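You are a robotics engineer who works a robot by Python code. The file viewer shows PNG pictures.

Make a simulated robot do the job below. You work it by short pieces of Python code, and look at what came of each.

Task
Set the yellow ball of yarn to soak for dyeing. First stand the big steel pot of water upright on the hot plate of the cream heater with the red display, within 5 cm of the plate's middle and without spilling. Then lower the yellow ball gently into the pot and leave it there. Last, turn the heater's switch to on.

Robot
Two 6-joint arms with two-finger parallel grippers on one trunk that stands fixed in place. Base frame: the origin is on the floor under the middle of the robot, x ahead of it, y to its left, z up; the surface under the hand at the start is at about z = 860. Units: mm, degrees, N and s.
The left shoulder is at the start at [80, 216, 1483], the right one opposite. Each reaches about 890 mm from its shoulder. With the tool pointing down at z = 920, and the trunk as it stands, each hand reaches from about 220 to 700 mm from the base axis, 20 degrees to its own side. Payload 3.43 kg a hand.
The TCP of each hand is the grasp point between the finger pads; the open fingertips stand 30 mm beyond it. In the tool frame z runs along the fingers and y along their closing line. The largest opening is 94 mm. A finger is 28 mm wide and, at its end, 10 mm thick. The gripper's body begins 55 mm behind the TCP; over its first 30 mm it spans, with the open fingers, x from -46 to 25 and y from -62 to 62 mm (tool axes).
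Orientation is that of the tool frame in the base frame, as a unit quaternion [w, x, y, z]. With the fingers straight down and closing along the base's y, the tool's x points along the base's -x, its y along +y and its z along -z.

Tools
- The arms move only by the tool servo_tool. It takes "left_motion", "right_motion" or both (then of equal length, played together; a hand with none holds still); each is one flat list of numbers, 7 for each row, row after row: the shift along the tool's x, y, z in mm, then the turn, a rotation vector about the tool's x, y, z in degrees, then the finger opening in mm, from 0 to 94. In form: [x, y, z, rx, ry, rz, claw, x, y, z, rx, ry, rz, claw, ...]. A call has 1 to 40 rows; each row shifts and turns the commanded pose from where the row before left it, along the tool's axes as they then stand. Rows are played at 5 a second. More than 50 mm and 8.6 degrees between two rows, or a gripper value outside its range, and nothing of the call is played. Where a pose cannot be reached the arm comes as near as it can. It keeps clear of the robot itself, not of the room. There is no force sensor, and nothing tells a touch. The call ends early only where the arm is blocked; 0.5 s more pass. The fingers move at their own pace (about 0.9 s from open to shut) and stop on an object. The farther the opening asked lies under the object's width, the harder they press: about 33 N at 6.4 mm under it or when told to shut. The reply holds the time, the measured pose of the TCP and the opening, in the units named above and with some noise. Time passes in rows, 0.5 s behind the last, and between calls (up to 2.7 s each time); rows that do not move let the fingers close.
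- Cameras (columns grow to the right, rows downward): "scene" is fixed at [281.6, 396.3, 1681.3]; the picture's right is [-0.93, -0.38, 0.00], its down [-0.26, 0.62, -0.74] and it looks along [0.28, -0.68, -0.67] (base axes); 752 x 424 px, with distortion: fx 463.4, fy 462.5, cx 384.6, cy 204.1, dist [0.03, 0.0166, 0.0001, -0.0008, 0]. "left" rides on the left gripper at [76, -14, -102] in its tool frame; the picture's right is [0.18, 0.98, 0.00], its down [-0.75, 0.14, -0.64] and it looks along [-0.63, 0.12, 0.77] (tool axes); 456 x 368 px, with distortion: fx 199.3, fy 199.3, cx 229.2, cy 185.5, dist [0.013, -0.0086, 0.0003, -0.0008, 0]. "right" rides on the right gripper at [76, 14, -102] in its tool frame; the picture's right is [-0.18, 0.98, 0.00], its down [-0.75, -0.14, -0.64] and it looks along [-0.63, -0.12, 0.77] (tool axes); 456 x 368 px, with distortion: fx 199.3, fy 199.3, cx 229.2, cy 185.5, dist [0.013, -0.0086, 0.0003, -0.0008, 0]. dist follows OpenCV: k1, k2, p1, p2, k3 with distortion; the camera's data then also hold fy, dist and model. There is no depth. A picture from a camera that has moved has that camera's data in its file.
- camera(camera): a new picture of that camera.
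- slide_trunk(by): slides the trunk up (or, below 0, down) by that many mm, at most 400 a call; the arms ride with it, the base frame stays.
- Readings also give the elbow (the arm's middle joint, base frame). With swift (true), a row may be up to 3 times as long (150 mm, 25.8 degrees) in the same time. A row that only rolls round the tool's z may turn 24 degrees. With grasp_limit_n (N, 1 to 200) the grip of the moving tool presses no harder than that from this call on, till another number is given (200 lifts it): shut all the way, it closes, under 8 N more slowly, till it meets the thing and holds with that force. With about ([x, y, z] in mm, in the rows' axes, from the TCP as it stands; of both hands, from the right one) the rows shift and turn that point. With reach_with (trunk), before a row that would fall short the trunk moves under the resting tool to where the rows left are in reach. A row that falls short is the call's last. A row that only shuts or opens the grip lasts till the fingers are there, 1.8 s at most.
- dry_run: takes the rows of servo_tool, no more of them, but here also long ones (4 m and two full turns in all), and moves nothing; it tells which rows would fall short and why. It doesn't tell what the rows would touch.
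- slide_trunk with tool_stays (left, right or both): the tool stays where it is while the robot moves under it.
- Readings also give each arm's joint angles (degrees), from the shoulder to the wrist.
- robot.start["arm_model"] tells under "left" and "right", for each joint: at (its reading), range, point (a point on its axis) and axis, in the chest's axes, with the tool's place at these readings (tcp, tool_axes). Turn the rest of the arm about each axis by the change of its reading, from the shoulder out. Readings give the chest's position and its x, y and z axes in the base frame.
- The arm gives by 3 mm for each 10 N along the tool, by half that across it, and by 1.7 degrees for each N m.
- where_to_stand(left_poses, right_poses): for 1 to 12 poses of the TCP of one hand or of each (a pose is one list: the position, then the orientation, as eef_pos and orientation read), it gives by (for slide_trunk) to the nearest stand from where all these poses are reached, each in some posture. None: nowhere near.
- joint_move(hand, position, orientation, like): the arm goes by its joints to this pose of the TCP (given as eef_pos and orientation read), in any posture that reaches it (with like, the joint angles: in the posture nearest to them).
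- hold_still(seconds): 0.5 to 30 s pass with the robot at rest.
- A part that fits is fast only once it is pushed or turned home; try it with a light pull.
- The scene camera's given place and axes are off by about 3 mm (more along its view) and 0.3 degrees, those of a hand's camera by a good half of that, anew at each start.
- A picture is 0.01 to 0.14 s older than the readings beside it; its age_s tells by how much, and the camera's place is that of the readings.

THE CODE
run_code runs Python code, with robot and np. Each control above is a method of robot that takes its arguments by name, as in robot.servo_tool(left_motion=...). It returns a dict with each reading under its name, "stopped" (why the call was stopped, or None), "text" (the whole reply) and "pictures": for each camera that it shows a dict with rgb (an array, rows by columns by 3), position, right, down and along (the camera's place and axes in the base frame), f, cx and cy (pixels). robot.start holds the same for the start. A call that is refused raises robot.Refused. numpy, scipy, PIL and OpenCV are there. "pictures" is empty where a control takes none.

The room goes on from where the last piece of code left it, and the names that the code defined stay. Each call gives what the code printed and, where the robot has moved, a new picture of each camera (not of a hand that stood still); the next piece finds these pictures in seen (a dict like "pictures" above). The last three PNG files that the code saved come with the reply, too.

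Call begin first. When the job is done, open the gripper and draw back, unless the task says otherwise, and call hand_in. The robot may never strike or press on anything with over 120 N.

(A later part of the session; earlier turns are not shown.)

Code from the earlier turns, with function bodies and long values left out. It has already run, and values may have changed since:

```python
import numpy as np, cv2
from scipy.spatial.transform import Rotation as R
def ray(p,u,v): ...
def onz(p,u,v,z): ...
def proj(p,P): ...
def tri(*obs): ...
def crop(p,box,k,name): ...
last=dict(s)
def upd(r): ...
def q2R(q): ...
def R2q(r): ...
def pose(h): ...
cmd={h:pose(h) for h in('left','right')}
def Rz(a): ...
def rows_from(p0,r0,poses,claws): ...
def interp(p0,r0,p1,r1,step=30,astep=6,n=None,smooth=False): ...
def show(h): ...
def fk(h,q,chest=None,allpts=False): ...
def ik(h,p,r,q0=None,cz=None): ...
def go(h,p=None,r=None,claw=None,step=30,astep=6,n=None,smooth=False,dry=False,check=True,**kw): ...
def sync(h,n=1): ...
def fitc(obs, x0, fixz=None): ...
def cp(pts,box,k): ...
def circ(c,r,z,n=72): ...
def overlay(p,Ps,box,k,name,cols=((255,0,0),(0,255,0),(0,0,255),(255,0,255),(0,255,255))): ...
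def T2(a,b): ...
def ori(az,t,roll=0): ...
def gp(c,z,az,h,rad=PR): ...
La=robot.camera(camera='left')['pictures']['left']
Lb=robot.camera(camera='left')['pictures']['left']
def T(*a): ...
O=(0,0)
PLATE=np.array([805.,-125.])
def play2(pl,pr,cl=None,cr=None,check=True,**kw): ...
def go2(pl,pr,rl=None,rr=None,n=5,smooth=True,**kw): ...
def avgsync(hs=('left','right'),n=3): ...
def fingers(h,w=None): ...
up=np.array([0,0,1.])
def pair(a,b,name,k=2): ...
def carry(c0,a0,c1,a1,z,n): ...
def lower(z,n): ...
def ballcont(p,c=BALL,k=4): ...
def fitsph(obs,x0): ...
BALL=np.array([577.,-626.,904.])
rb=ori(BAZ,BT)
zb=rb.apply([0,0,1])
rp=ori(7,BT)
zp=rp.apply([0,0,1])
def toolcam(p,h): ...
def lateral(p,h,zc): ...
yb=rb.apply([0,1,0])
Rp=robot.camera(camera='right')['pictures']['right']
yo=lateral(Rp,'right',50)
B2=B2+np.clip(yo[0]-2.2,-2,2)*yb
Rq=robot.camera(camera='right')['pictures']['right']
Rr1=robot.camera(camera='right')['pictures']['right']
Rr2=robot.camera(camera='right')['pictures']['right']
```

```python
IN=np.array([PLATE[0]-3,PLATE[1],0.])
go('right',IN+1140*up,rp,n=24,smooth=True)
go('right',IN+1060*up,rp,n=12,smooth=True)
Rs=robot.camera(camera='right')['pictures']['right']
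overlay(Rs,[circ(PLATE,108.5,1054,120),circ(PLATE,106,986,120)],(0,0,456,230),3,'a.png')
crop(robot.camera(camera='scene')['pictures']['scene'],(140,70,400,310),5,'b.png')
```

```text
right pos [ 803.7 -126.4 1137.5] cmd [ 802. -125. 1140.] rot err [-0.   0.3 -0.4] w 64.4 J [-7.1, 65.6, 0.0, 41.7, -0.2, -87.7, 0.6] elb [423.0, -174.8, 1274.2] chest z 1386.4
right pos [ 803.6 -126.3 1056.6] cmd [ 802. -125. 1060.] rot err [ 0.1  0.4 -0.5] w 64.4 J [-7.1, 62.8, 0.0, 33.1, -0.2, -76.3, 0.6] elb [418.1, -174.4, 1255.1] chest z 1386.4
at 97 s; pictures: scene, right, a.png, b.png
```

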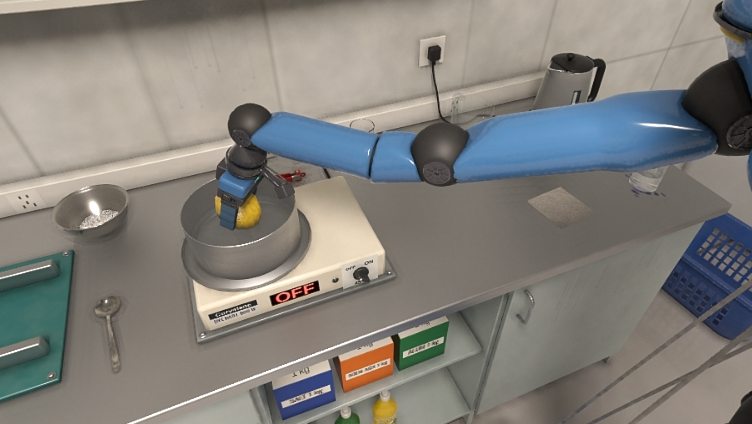

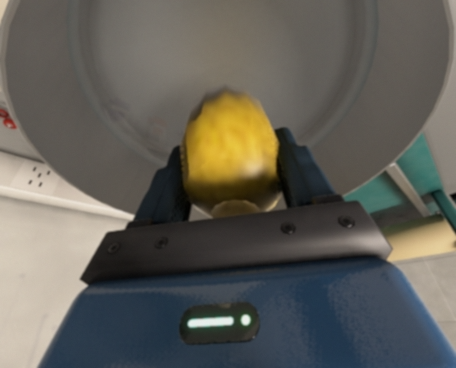

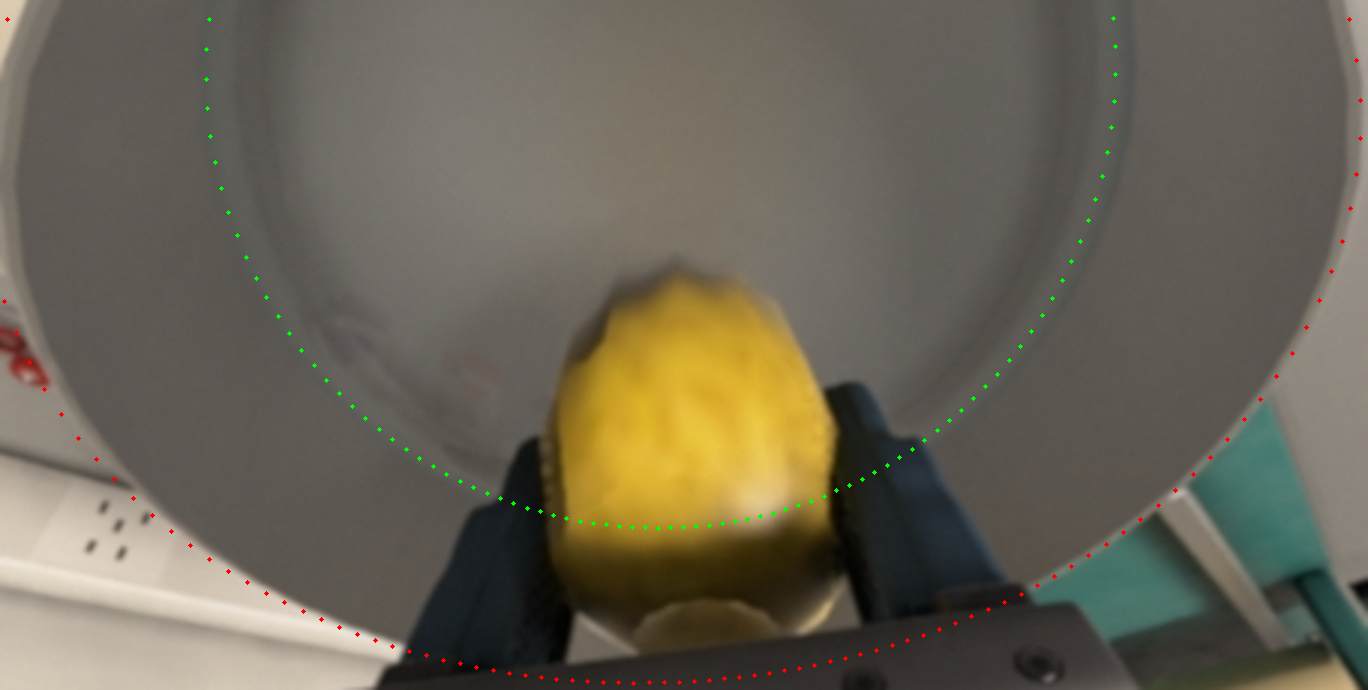

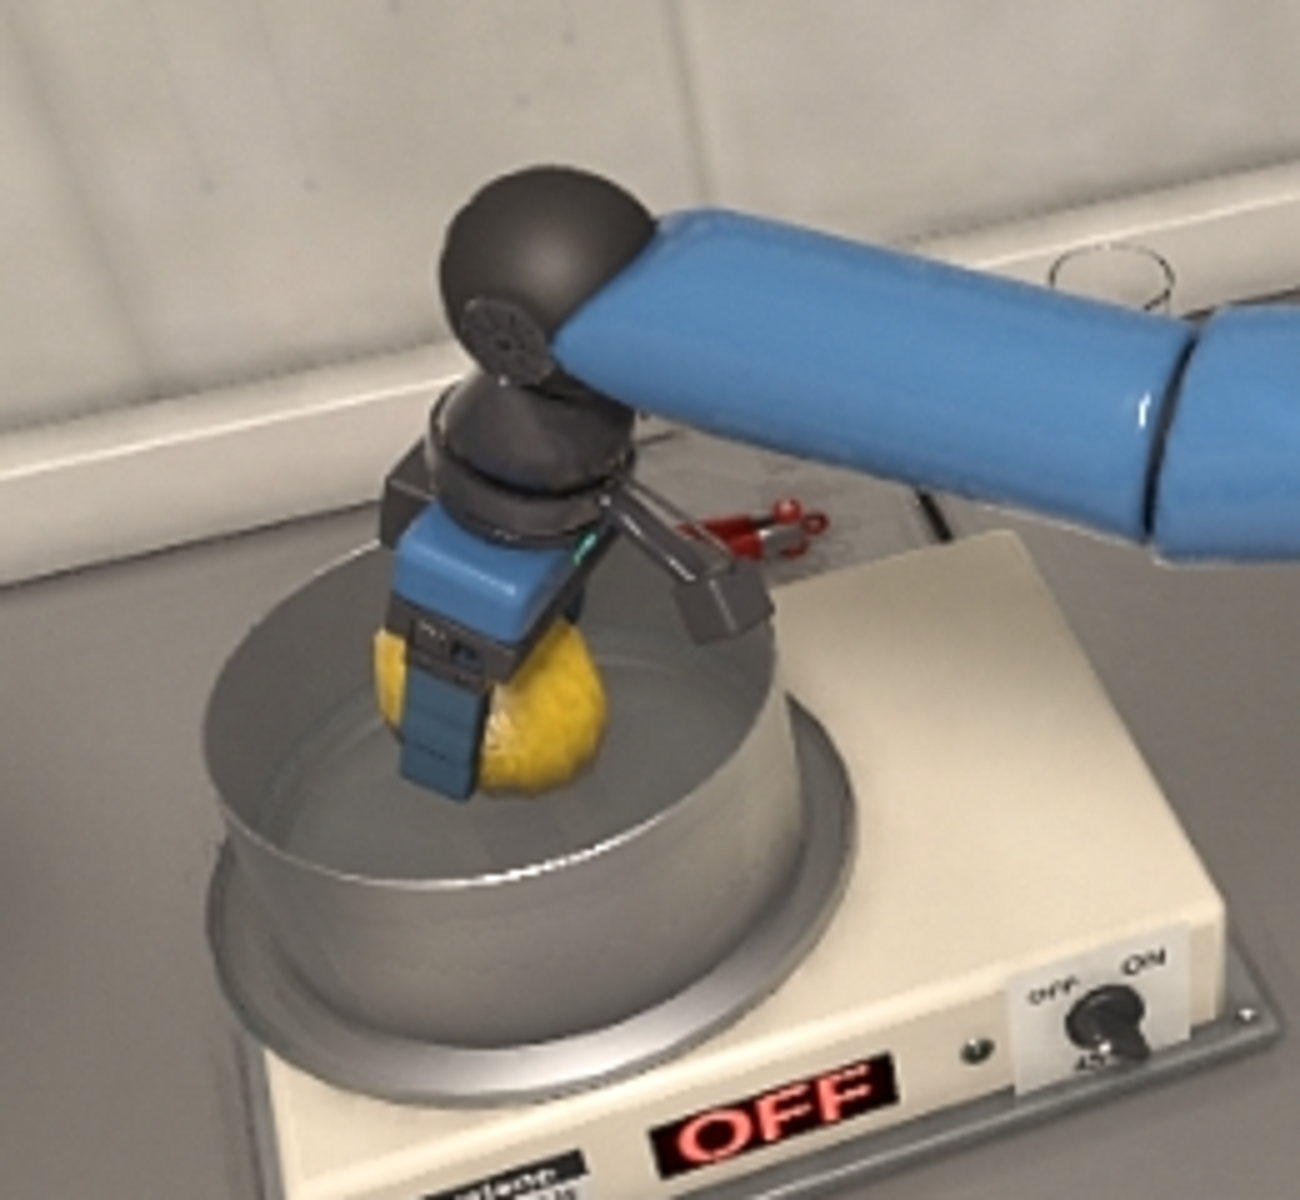

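```python
go('right',IN+1026*up,rp,n=12,smooth=True)
Rt=robot.camera(camera='right')['pictures']['right']
go('right',IN+1015*up,rp,n=7,smooth=True)
Ru=robot.camera(camera='right')['pictures']['right']
pair(Rt,Ru,'a.png')
crop(robot.camera(camera='scene')['pictures']['scene'],(140,70,400,310),5,'b.png')
```

```text
right pos [ 802.  -126.3 1024. ] cmd [ 802. -125. 1026.] rot err [ 0.1  0.4 -0.3] w 64.4 J [-7.1, 64.1, 0.0, 24.5, -0.3, -68.9, 0.6] elb [420.7, -171.7, 1261.8] chest z 1386.4
right pos [ 803.5 -126.4 1013.7] cmd [ 802. -125. 1015.] rot err [-0.   0.3 -0.4] w 64.4 J [-7.1, 66.9, 0.0, 16.7, -0.3, -63.8, 0.6] elb [426.0, -172.4, 1278.0] chest z 1386.4
at 101 s; pictures: scene, right, a.png, b.png
```

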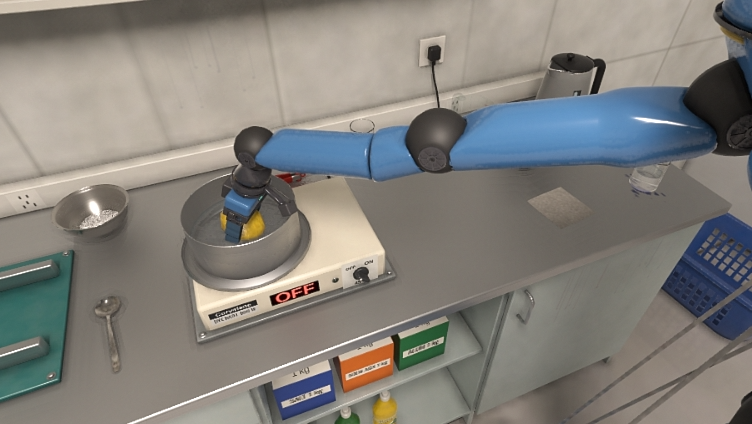

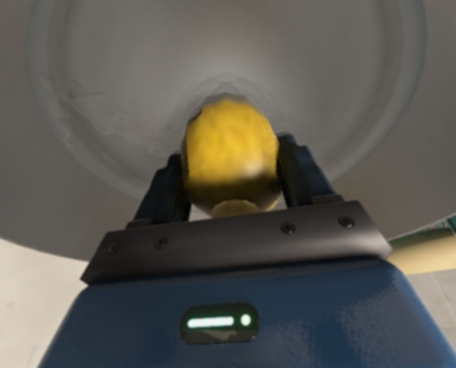

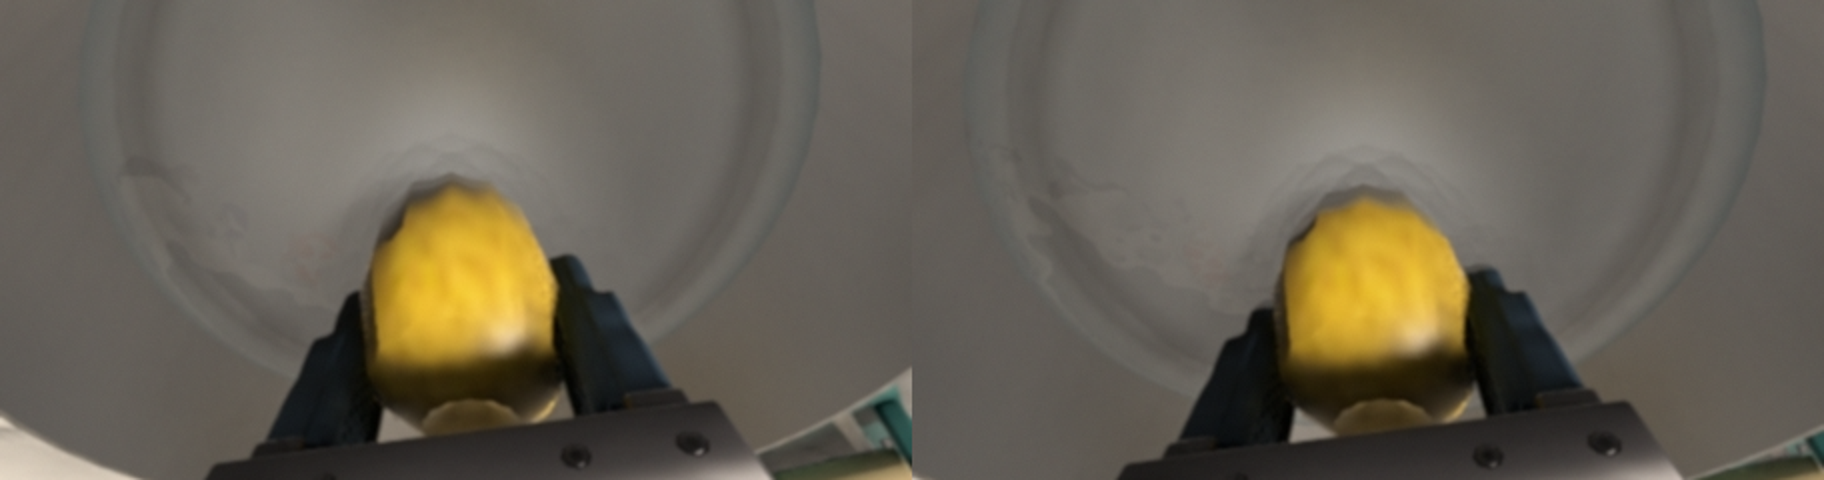

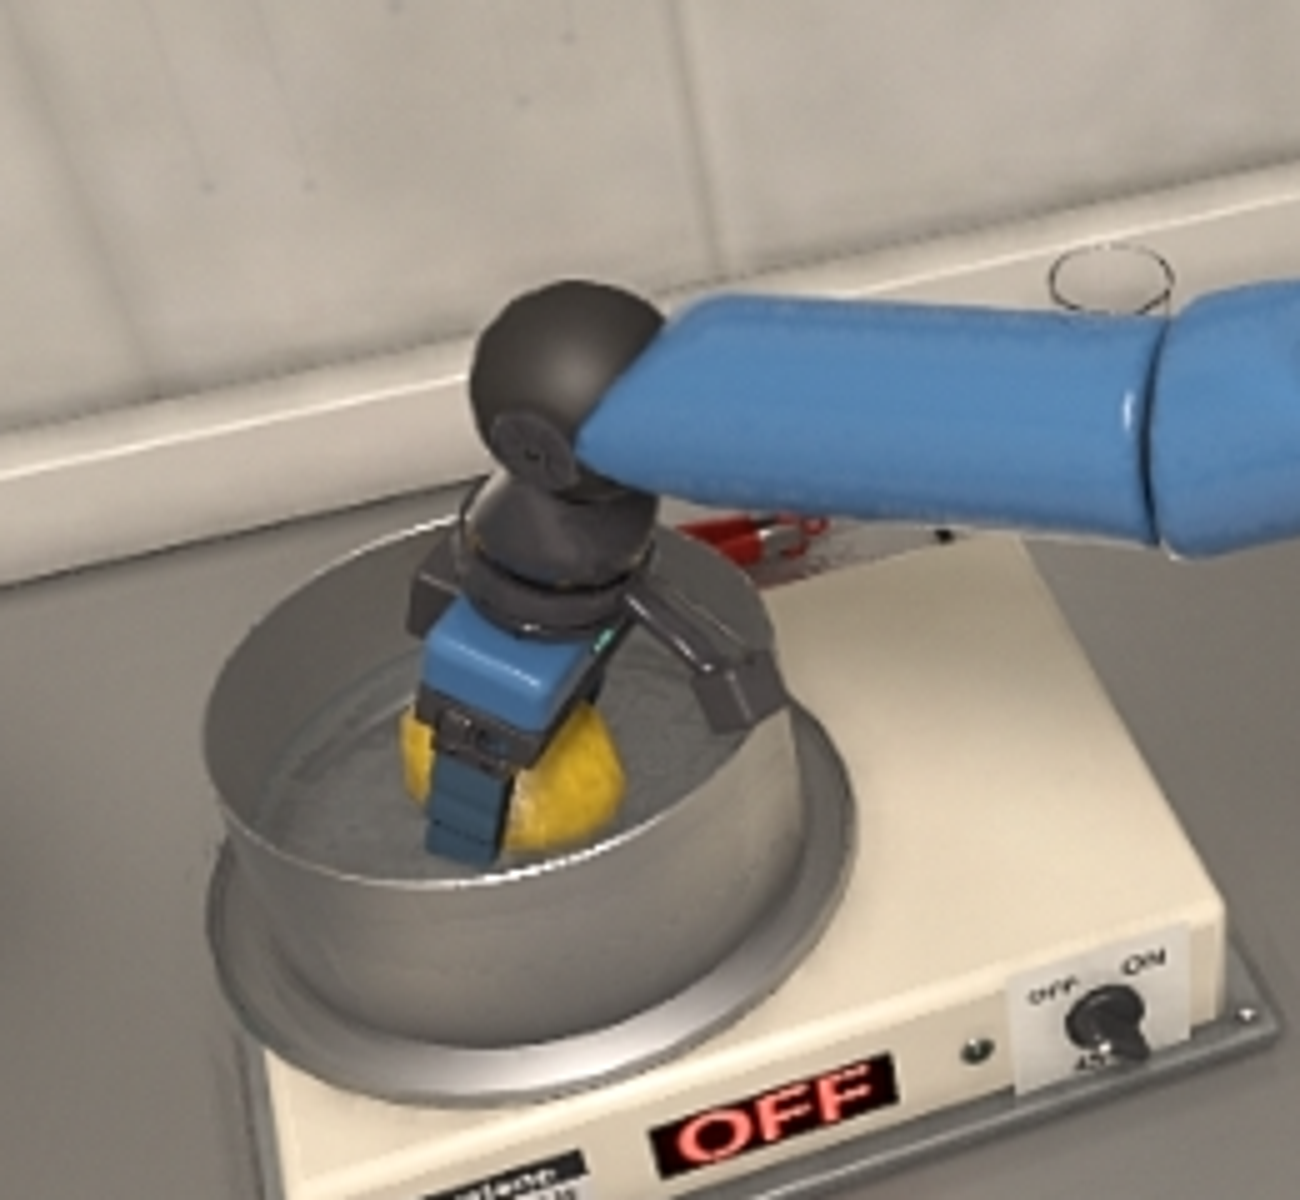

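```python
go('right',IN+1013*up+np.array([-2,0,0]),rp,n=3,smooth=True)
go('right',claw=76,n=3)
go('right',claw=86,n=3)
go('right',claw=94,n=3)
upd(robot.hold_still(seconds=2))
Rv=robot.camera(camera='right')['pictures']['right']
go('right',cmd['right'][0]-zp*55,n=14,smooth=True)
Rw=robot.camera(camera='right')['pictures']['right']
pair(Rv,Rw,'a.png')
crop(robot.camera(camera='scene')['pictures']['scene'],(140,70,400,310),5,'b.png')
```

```text
right pos [ 800.3 -127.8 1012.4] cmd [ 800. -125. 1013.] rot err [-0.1  0.3 -0.4] w 64.4 J [-7.1, 64.5, 0.0, 21.5, -0.2, -66.2, 0.6] elb [419.5, -171.9, 1264.0] chest z 1386.4
right pos [ 802.  -127.3 1011.2] cmd [ 800. -125. 1013.] rot err [-0.2  0.3 -0.2] w 89.9 J [-7.0, 65.7, 0.0, 18.8, -0.1, -64.9, 0.2] elb [424.6, -171.7, 1273.8] chest z 1386.4
right pos [ 801.6 -127.1 1010. ] cmd [ 800. -125. 1013.] rot err [ 0.2  0.2 -0.1] w 90.8 J [-7.0, 63.6, 0.0, 23.1, 0.0, -66.7, 0.2] elb [416.2, -174.6, 1259.7] chest z 1386.4
right pos [ 800.7 -126.2 1010.5] cmd [ 800. -125. 1013.] rot err [ 0.1  0.2 -0.1] w 94.1 J [-7.0, 63.8, 0.0, 22.7, 0.0, -66.6, 0.2] elb [419.1, -171.5, 1262.3] chest z 1386.4
right pos [ 783.3 -128.  1063.2] cmd [ 781.3 -127.3 1064.7] rot err [ 0.1  0.2 -0.1] w 94.1 J [-7.1, 55.8, 0.0, 48.4, 0.0, -84.2, 0.2] elb [397.0, -175.8, 1216.4] chest z 1386.4
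at 111 s; pictures: scene, right, a.png, b.png
```

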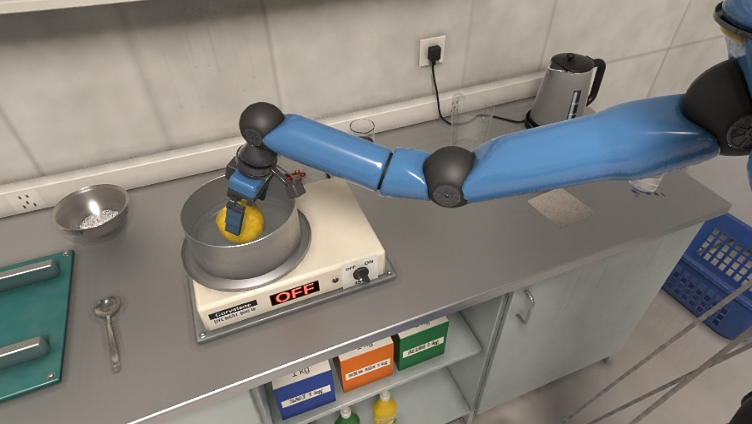

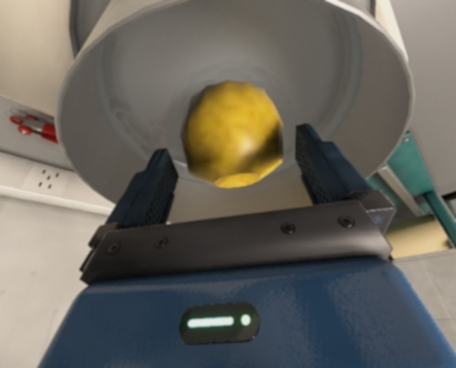

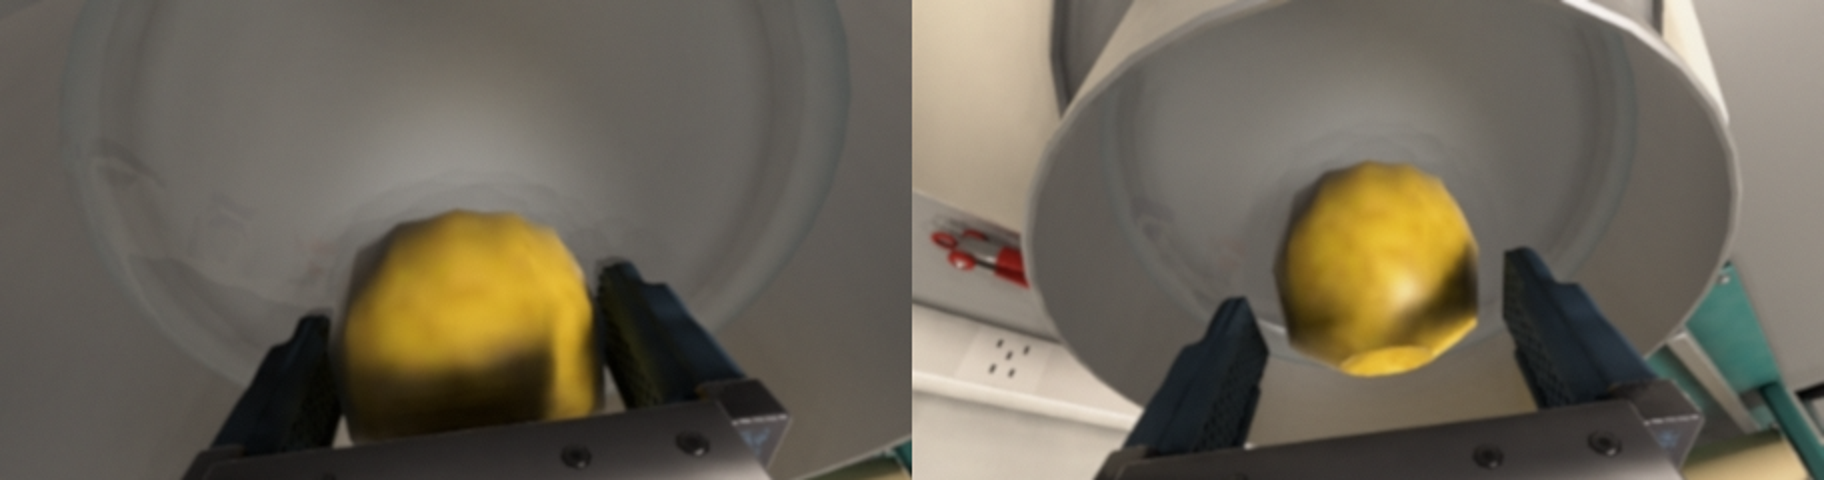

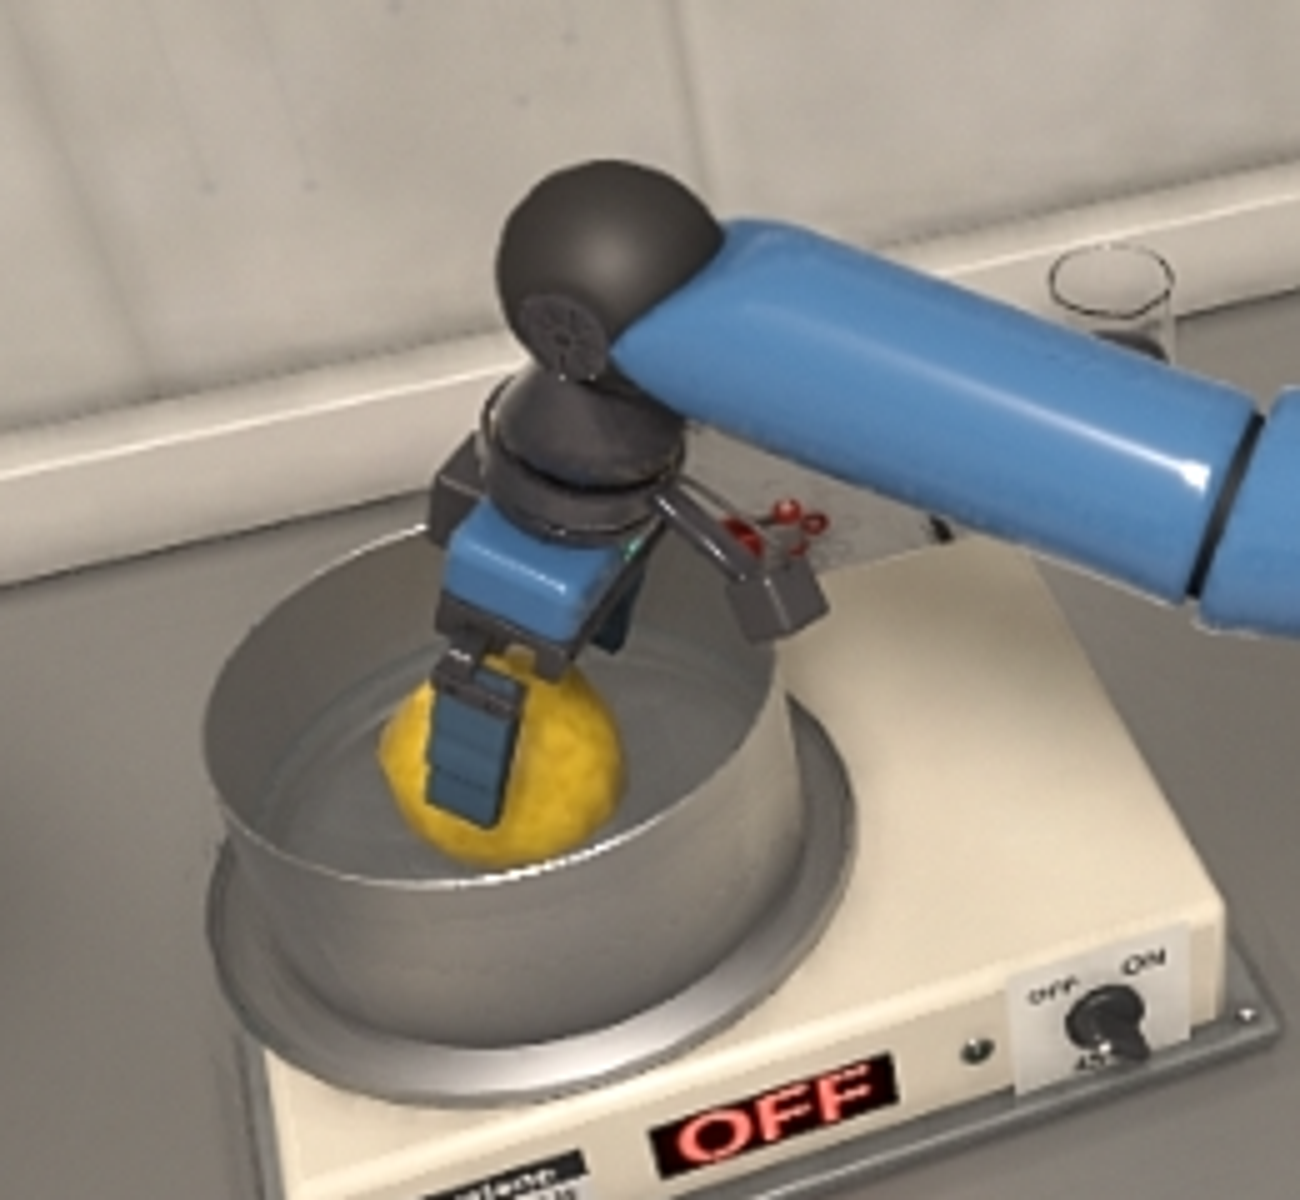

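```python
go('right',[785,-127,1135],n=8,smooth=True,grasp_limit_n=200)
upd(robot.hold_still(seconds=3))
go('right',[620,-300,1135],ori(10,30),step=30)
KN=np.array([558.7,-162.4,913.2])
rv=ori(40,35)
print(ik('right',np.array([480,-250,1010.]),rv))
go('right',[490,-245,1010],rv,step=25)
Rx=robot.camera(camera='right')['pictures']['right']
print(proj(Rx,KN))
crop(Rx,(100,0,360,200),6,'a.png')
```

```text
right pos [ 785.9 -128.3 1133.7] cmd [ 785. -127. 1135.] rot err [ 0.1  0.2 -0.1] w 94.1 J [-7.1, 60.5, 0.0, 51.7, 0.0, -92.2, 0.2] elb [413.6, -177.3, 1240.9] chest z 1386.4
right pos [ 621.6 -300.3 1134.5] cmd [ 620. -300. 1135.] rot err [-0.2  0.3 -0.4] w 94.1 J [13.0, 30.7, 0.0, 108.6, 11.7, -111.0, -15.7] elb [292.3, -265.5, 1094.4] chest z 1386.8
(array([  19.7,    1.7,    0. ,  123.3,   30.6, -103.5,  -46.6]), 3.2222374666046735e-13)
right pos [ 491.3 -245.6 1010.2] cmd [ 490. -245. 1010.] rot err [ 0.1  0.  -0.3] w 94.1 J [18.4, 2.9, 0.0, 121.8, 29.9, -102.6, -45.7] elb [131.6, -234.8, 1027.4] chest z 1386.8
[[250.7 126.5]]
at 121 s; pictures: scene, right, a.png
```

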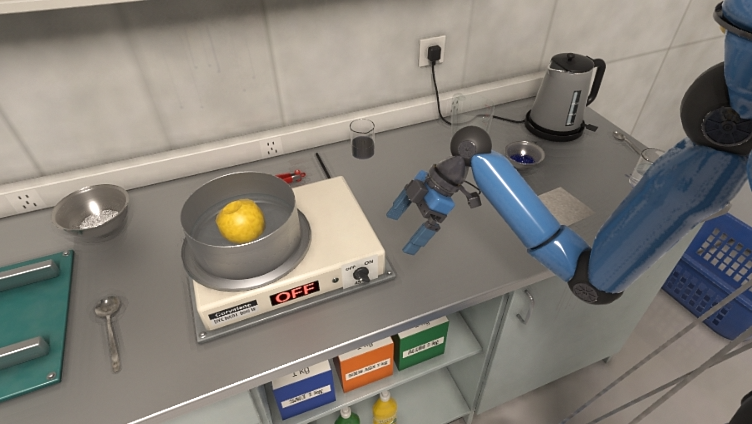

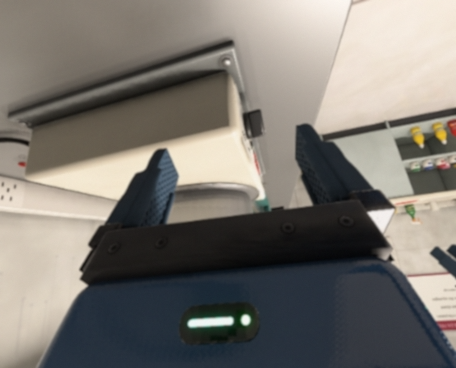

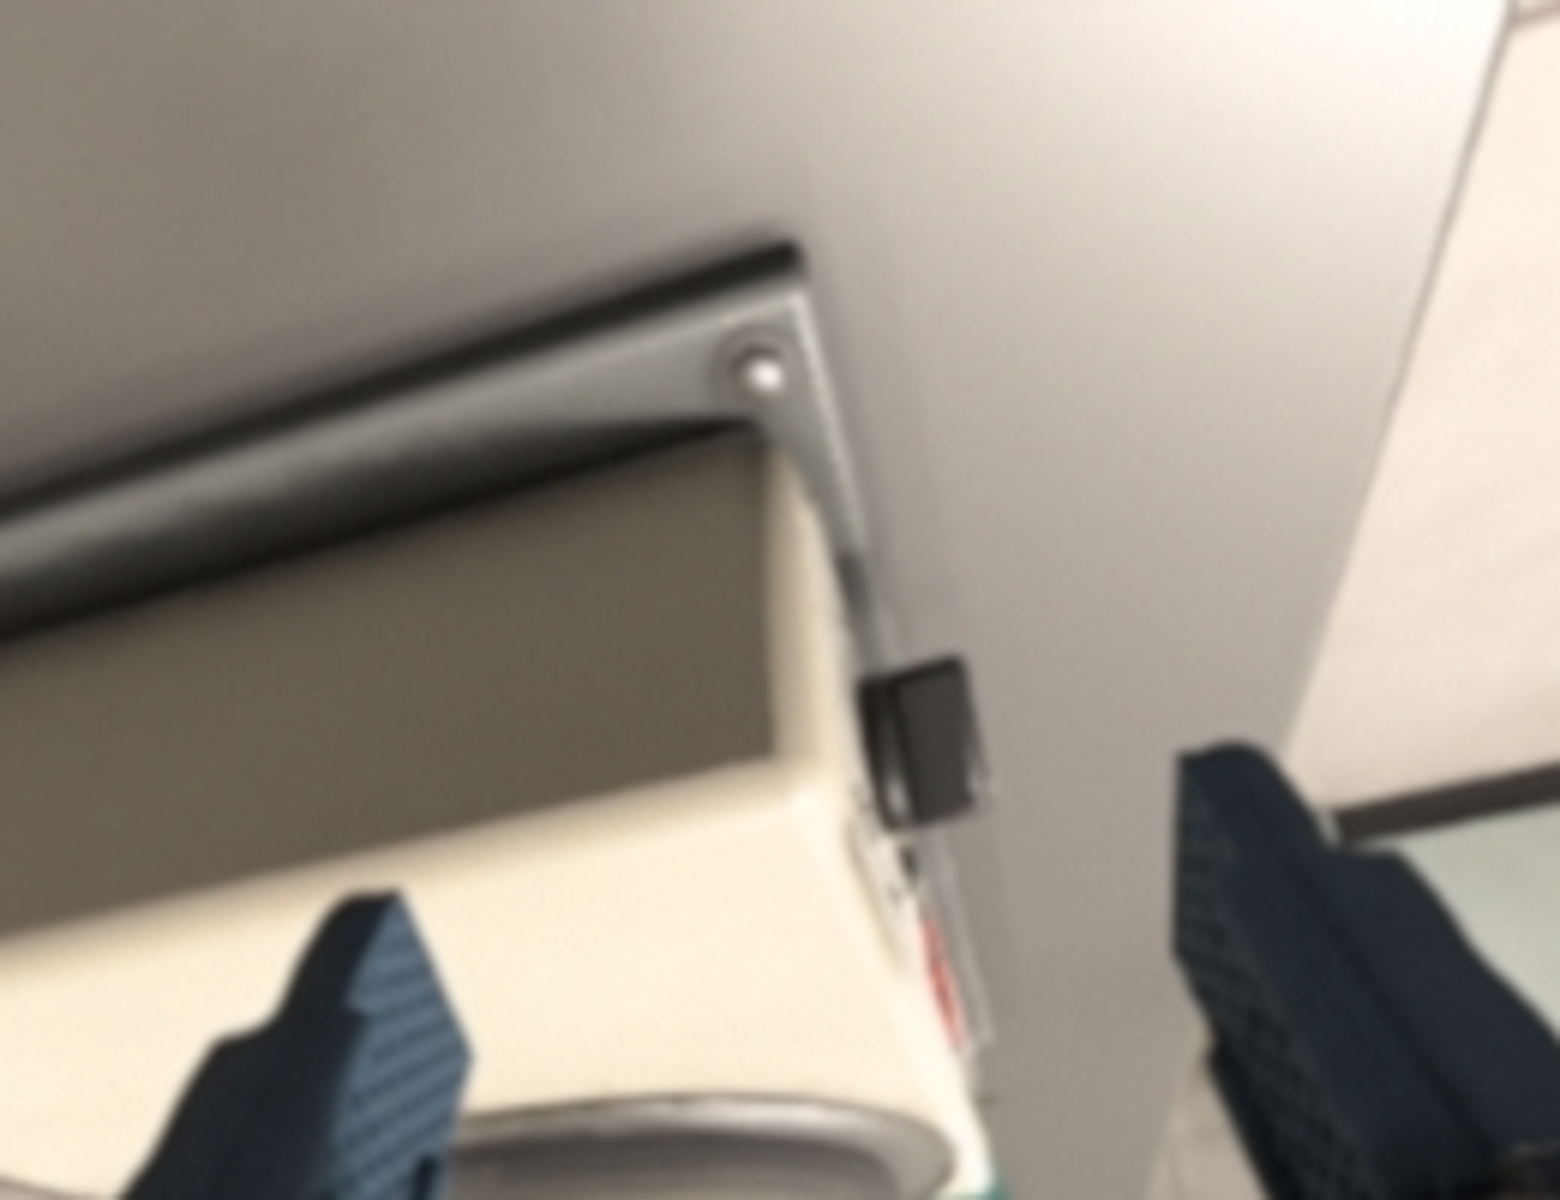

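```python
nH=np.array([-1,1,0])/np.sqrt(2);uH=np.array([-1,-1,0])/np.sqrt(2)
F0=KN-nH*(KN@nH+515); F0[2]=0
def H(P): P=np.array(P);return np.array([(P-F0)@uH,(P-F0)@nH,P[2]])
def Hi(u,n,z): return F0+u*uH+n*nH+z*up
def onface(p,u,v,n):
    o,d=ray(p,u,v);t=((F0+n*nH-o)@nH)/(d@nH);return H(o+t*d)
dot=T((La,(808,44),O,4),(Lb,(547,483),(170,60),12),(Rx,(985,790),(100,0),6));print('dot',H(dot[0]),dot[1])
dot2=T((La,(808,44),O,4),(Lb,(547,483),(170,60),12));print('dot2',H(dot2[0]),dot2[1])
for uv in [(862,683),(888,826),(893,675),(960,657),(978,812),(905,826)]:
    o,d=ray(Rx,*cp([uv],(100,0),6)[0]); print(uv,[H(o+d*((F0+uu*uH-o)@uH)/(d@uH)) for uu in (-10,0,12)])
for nm,uv,n in (('discL',(318,490),3),('discR',(632,490),3),('discT',(480,658),2),('barend',(400,270),24),('barc1',(365,310),24),('barc2',(440,270),24),('dot',(547,483),24)):
    print(nm,onface(Lb,*cp([uv],(170,60),12)[0],n))
tc=toolcam(Rx,'right')
def onx(p,u,v,x):
    o,d=ray(p,u,v);return o+d*(x-o[0])/d[0]
for uv in [(81,280),(393,247),(105,232),(357,201),(38,366),(455,345),(90,285),(385,262)]: print(uv,onx(tc,*uv,25))
def kpose(phi,tilt,tipn=9.,cz=912.,cu=0.,shift=0.):
    # phi: bar angle from the vertical, clockwise seen from the front; tipn: nearest fingertip corner from the face
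    r0=ori(-45,90-tilt); 
    rr=R.from_rotvec(-nH*np.radians(phi))*r0
    tip=Hi(cu,tipn+14*np.sin(np.radians(tilt)),cz)+shift*R.from_rotvec(-nH*np.radians(phi)).apply(up)
    return tip-rr.apply([0,0,30]),rr
body=np.array([[x,y,z] for x in(-46,25) for y in(-55,55) for z in(-55,-70,-85,-110)]+[[x,y,z] for x in(66,100) for y in(-32,2) for z in(-92,-128)])
for tilt in (15,20,25):
    for phi in (-45,0,45,55):
        p,r=kpose(phi,tilt);Q=np.array([H(x) for x in p+r.apply(body)])
        cl=np.where(Q[:,1]<118,Q[:,2]-860,np.hypot(Q[:,1]-118,np.maximum(Q[:,2]-860,0)))
        print(tilt,phi,'clear',cl.min().round(1),body[cl.argmin()],[(cz,ik('left',p,r,q0=[-30,0,0,100,10,-40,-10-phi],cz=cz)) for cz in (1386,1280)])
```

```text
dot [ -7.6  21.3 918.1] [1.7, 0.4, 1.7]
dot2 [ -7.6  25.9 920.5] [0.4, 0.4]
(862, 683) [array([-10. ,  -2.8, 885.1]), array([  0. ,  -1.9, 892. ]), array([ 12. ,  -0.8, 900.4])]
(888, 826) [array([-10. ,  -1.6, 921.7]), array([  0. ,  -0.8, 927.1]), array([ 12. ,   0.2, 933.6])]
(893, 675) [array([-10. ,   4.4, 885. ]), array([ -0. ,   5. , 891.9]), array([ 12. ,   5.7, 900.3])]
(960, 657) [array([-10. ,  19.6, 884.5]), array([  0. ,  19.6, 891.5]), array([ 12. ,  19.5, 899.9])]
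(978, 812) [array([-10. ,  17.9, 923. ]), array([  0. ,  17.9, 928.3]), array([ 12. ,  17.9, 934.7])]
(905, 826) [array([-10. ,   2. , 922.5]), array([ -0. ,   2.7, 927.9]), array([ 12. ,   3.5, 934.3])]
discL [ 16.1   3.  914. ]
discR [-16.8   3.  907.2]
discT [ -3.3   2.  928.4]
barend [  9.3  24.  900.9]
barc1 [ 12.   24.  905.7]
barc2 [  5.5  24.  900. ]
dot [ -7.9  24.  919.4]
(81, 280) [ 25. -43. -74.]
(393, 247) [ 25.   46.8 -73. ]
(105, 232) [ 25.  -44.5 -55.7]
(357, 201) [ 25.   46.  -55.8]
(38, 366) [ 25.  -41.6 -94.2]
(455, 345) [ 25.   45.8 -93.6]
(90, 285) [ 25.  -38.8 -75.8]
(385, 262) [ 25.   42.8 -76.8]
15 -45 clear 11.6 [ 25  55 -55] [(1386, (array([-28. ,   6.5,   0. ,  76.5,  80.6, -27.7, -38.9]), 4.488185479805046e-12)), (1280, (array([-28. ,   5.3,   0. ,  97.1,  51.4, -35.9,  -4.9]), 3.212378257025266e-13))]
15 0 clear 35.6 [ 66 -32 -92] [(1386, (array([-34.2,   4.2,   0. ,  82.6,  41.3, -15.9, -43. ]), 4.71280015688902e-12)), (1280, (array([-34.2,   4.1,   0. , 101.8,  19.5, -32.7, -19.5]), 3.710874087402526e-13))]
15 45 clear 11.6 [ 25 -55 -55] [(1386, (array([-40.7,   3.9,   0. ,  79.7, -56.4,  -7.6,  11.4]), 7.073944976457284e-13)), (1280, (array([-40.7,   2.8,   0. , 100.1, -15.6, -24.3, -30.6]), 1.4110056373678625e-12))]
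15 55 clear 5.7 [ 25 -55 -55] [(1386, (array([-41.8,   4.1,   0. ,  77.9, -85.5,  -9.1,  30.9]), 3.0981359130272105e-13)), (1280, (array([-41.8,   2.6,   0. ,  98.8, -24.8, -22. , -31.4]), 4.796149600531157e-13))]
20 -45 clear 17.1 [ 25  55 -55] [(1386, (array([-26.3,   7.5,   0. ,  77.7,  71.8, -34. , -30.6]), 3.5263317476196747e-13)), (1280, (array([-26.3,   7. ,   0. ,  97.5,  50.5, -43.5,  -3.5]), 8.586582920385791e-13))]
20 0 clear 44.6 [100 -32 -92] [(1386, (array([-34.4,   4.5,   0. ,  85.7,  26.6, -22.8, -28.5]), 5.95994415966818e-13)), (1280, (array([-34.4,   5.4,   0. , 103.7,  15.5, -40.6, -15.6]), 2.3958166641603566e-13))]
20 45 clear 17.1 [ 25 -55 -55] [(1386, (array([-42.9,   4.1,   0. ,  82. , -49.5, -15.8,   4.6]), 2.594675043734971e-13)), (1280, (array([-42.9,   3.8,   0. , 101.4, -23.2, -31.7, -23.7]), 1.8818000039001282e-12))]
20 55 clear 10.1 [ 25 -55 -55] [(1386, (array([-44.2,   4.4,   0. ,  79.7, -69.9, -16.6,  15.7]), 2.7471443606663725e-13)), (1280, (array([-44.2,   3.5,   0. ,  99.8, -33.2, -29.2, -23.7]), 1.4167427522637366e-13))]
25 -45 clear 22.5 [ 25  55 -55] [(1386, (array([-24.8,   9. ,   0. ,  78.4,  66. , -40.5, -25.2]), 4.167117458937637e-13)), (1280, (array([-24.8,   9. ,   0. ,  97.4,  50. , -50.8,  -2.6]), 2.6508805492997008e-12))]
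25 0 clear 51.4 [100 -32 -92] [(1386, (array([-34.5,   5.4,   0. ,  88.1,  19.1, -30.3, -21.1]), 1.46256159259182e-13)), (1280, (array([-34.5,   7.2,   0. , 105.1,  12.7, -48.3, -13. ]), 3.2458436292118696e-13))]
25 45 clear 22.5 [ 25 -55 -55] [(1386, (array([-44.9,   4.8,   0. ,  83.6, -47.4, -23.8,   2.7]), 4.480731907846071e-13)), (1280, (array([-44.9,   5.1,   0. , 102.2, -28.1, -39.1, -19.7]), 3.8524851968248307e-13))]
25 55 clear 14.6 [ 25 -55 -55] [(1386, (array([-46.6,   5.2,   0. ,  80.7, -64.4, -24.3,  10.4]), 6.931240994035047e-12)), (1280, (array([-46.6,   4.8,   0. , 100.2, -38.5, -36.6, -19.4]), 4.198599545458984e-13))]
at 121 s; pictures: none, as the robot has not moved
```

```python
KT=13;KZ=911.
rv=ori(25,52)
pv=np.array([440,-255,1010.])
print(ik('right',pv,rv,cz=1290),ik('right',pv,rv,cz=1386))
body=np.array([[x,y,z] for x in(-46,25) for y in(-48,48) for z in(-55,-70,-85,-110)]+[[x,y,z] for x in(66,100) for y in(-32,2) for z in(-92,-128)])
for phi in (-45,-20,0,20,45,55):
    p,r=kpose(phi,KT,cz=KZ);Q=np.array([H(x) for x in p+r.apply(body)])
    cl=np.where(Q[:,1]<118,Q[:,2]-860,np.hypot(Q[:,1]-118,np.maximum(Q[:,2]-860,0)))
    print(phi,'clear',cl.min().round(1),body[cl.argmin()],ik('left',p,r,q0=[-30,0,0,100,10,-40,-10-phi],cz=1290))
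p0k,r0k=kpose(-45,KT,cz=KZ)
pre=p0k+80*nH+30*up
print(pre,ik('left',pre,r0k,q0=[-30,0,0,100,50,-40,0],cz=1290))
print('table edge',[H(onz(Rx,*cp([uv],(100,0),6)[0],860)) for uv in((1505,20),(1400,400),(1300,720))])
show('left')
print(ik('left',*pose('left'),cz=1290))
```

```text
(array([ 26.9,  -6.1,   0. , 143.8,  38.7, -97.4, -32.2]), 1.0545264857321344e-12) (array([ 26.9, -15.5,   0. , 132.1,  38.9, -80.8, -45.4]), 1.2401048317724585e-13)
-45 clear 13.4 [ 25  48 -55] (array([-28.7,   4.7,   0. ,  94.9,  54.4, -31.6,  -8.5]), 1.939593477468414e-12)
-20 clear 29.7 [ 25  48 -55] (array([-31.5,   4. ,   0. ,  97.9,  37.2, -30. , -16.7]), 5.166232754604315e-13)
0 clear 31.2 [ 66 -32 -92] (array([-34.2,   3.5,   0. ,  99.1,  23.1, -27.8, -23.2]), 9.445254119633929e-12)
20 clear 28.4 [ 66 -32 -92] (array([-36.9,   3. ,   0. ,  99.1,   8.5, -24.6, -29. ]), 4.722802375643179e-13)
45 clear 13.4 [ 25 -48 -55] (array([-39.8,   2.5,   0. ,  97.5, -12.2, -19.6, -33.6]), 8.105943080000381e-12)
55 clear 8.7 [ 25 -48 -55] (array([-40.7,   2.3,   0. ,  96.4, -21.9, -17.4, -33.9]), 1.9538211747837718e-13)
[479.9 -76.8 945.8] (array([-24.5,  -6.7,   0. , 112.8,  51.4, -38.8,  -3.8]), 4.0526988989461e-13)
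table edge [array([ 74.2, 111.8, 860. ]), array([  3.3, 113.6, 860. ]), array([-114.5,  113.7,  860. ])]
left pos [ 560.2  449.7 1152. ] cmd [ 560.  450. 1150.] rot err [ 0.1  0.3 -0.2] w 43.6 J [26.2, 24.9, 0.0, 119.1, 0.7, -104.2, -1.0] elb [246.9, 298.4, 1074.0] chest z 1386.8
(array([  26.2,   36.1,    0. ,  121.6,    0.8, -115. ,   -0.9]), 10.053802131287682)
at 121 s; pictures: none, as the robot has not moved
```

```python
sync('right');sync('left')
go('right',pv,rv,step=20)
go('left',[520,200,1120],ori(-10,52),step=40)
go('left',[460,0,1050],ori(-42,65),claw=30,step=40)
r=upd(robot.slide_trunk(by=-92,tool_stays='both'));print(r['stopped'],last['chest position'])
show('left');show('right')
go('left',pre,r0k,step=20,astep=5)
Lx=robot.camera(camera='left')['pictures']['left'];Ry=robot.camera(camera='right')['pictures']['right']
crop(Lx,(130,40,330,220),7,'a.png');crop(Ry,(100,0,456,230),4,'b.png')
```

```text
right pos [ 439.5 -255.  1008.9] cmd [ 440. -255. 1010.] rot err [-0.4  0.4  0.3] w 94.1 J [26.7, -15.4, 0.0, 132.0, 38.5, -81.1, -45.6] elb [26.2, -187.0, 1026.1] chest z 1388.4
left pos [ 520.5  198.7 1123.4] cmd [ 520.  200. 1120.] rot err [ 0.2 -0.3  0.4] w 43.6 J [2.2, 2.0, 0.0, 138.6, 9.2, -89.0, -7.6] elb [131.2, 217.0, 1024.7] chest z 1388.4
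left pos [ 462.6   -2.3 1050.7] cmd [ 460.    0. 1050.] rot err [ 0.  -0.   0.3] w 29.3 J [-21.0, -11.7, 0.0, 128.9, 23.0, -56.0, -22.5] elb [43.4, 230.5, 1025.0] chest z 1388.4
None [0.2, -1.6, 1297.2]
left pos [ 463.7   -1.6 1052.1] cmd [ 460.    0. 1050.] rot err [-0.1 -0.1  0.3] w 29.3 J [-20.9, -3.2, 0.0, 139.7, 19.8, -73.9, -14.9] elb [95.1, 210.1, 935.9] chest z 1297.2
right pos [ 439.4 -254.6 1011.1] cmd [ 440. -255. 1010.] rot err [-0.2 -0.1  0.2] w 94.1 J [26.9, -7.2, 0.0, 143.1, 38.6, -96.0, -33.7] elb [72.2, -210.7, 933.3] chest z 1297.2
left pos [483.7 -77.8 947.6] cmd [479.9 -76.8 945.8] rot err [-0.2 -0.4  0.4] w 29.3 J [-24.5, -6.5, 0.0, 111.3, 52.9, -37.6, -5.8] elb [79.1, 216.1, 933.3] chest z 1297.2
at 131 s; pictures: scene, right, left, a.png, b.png
```

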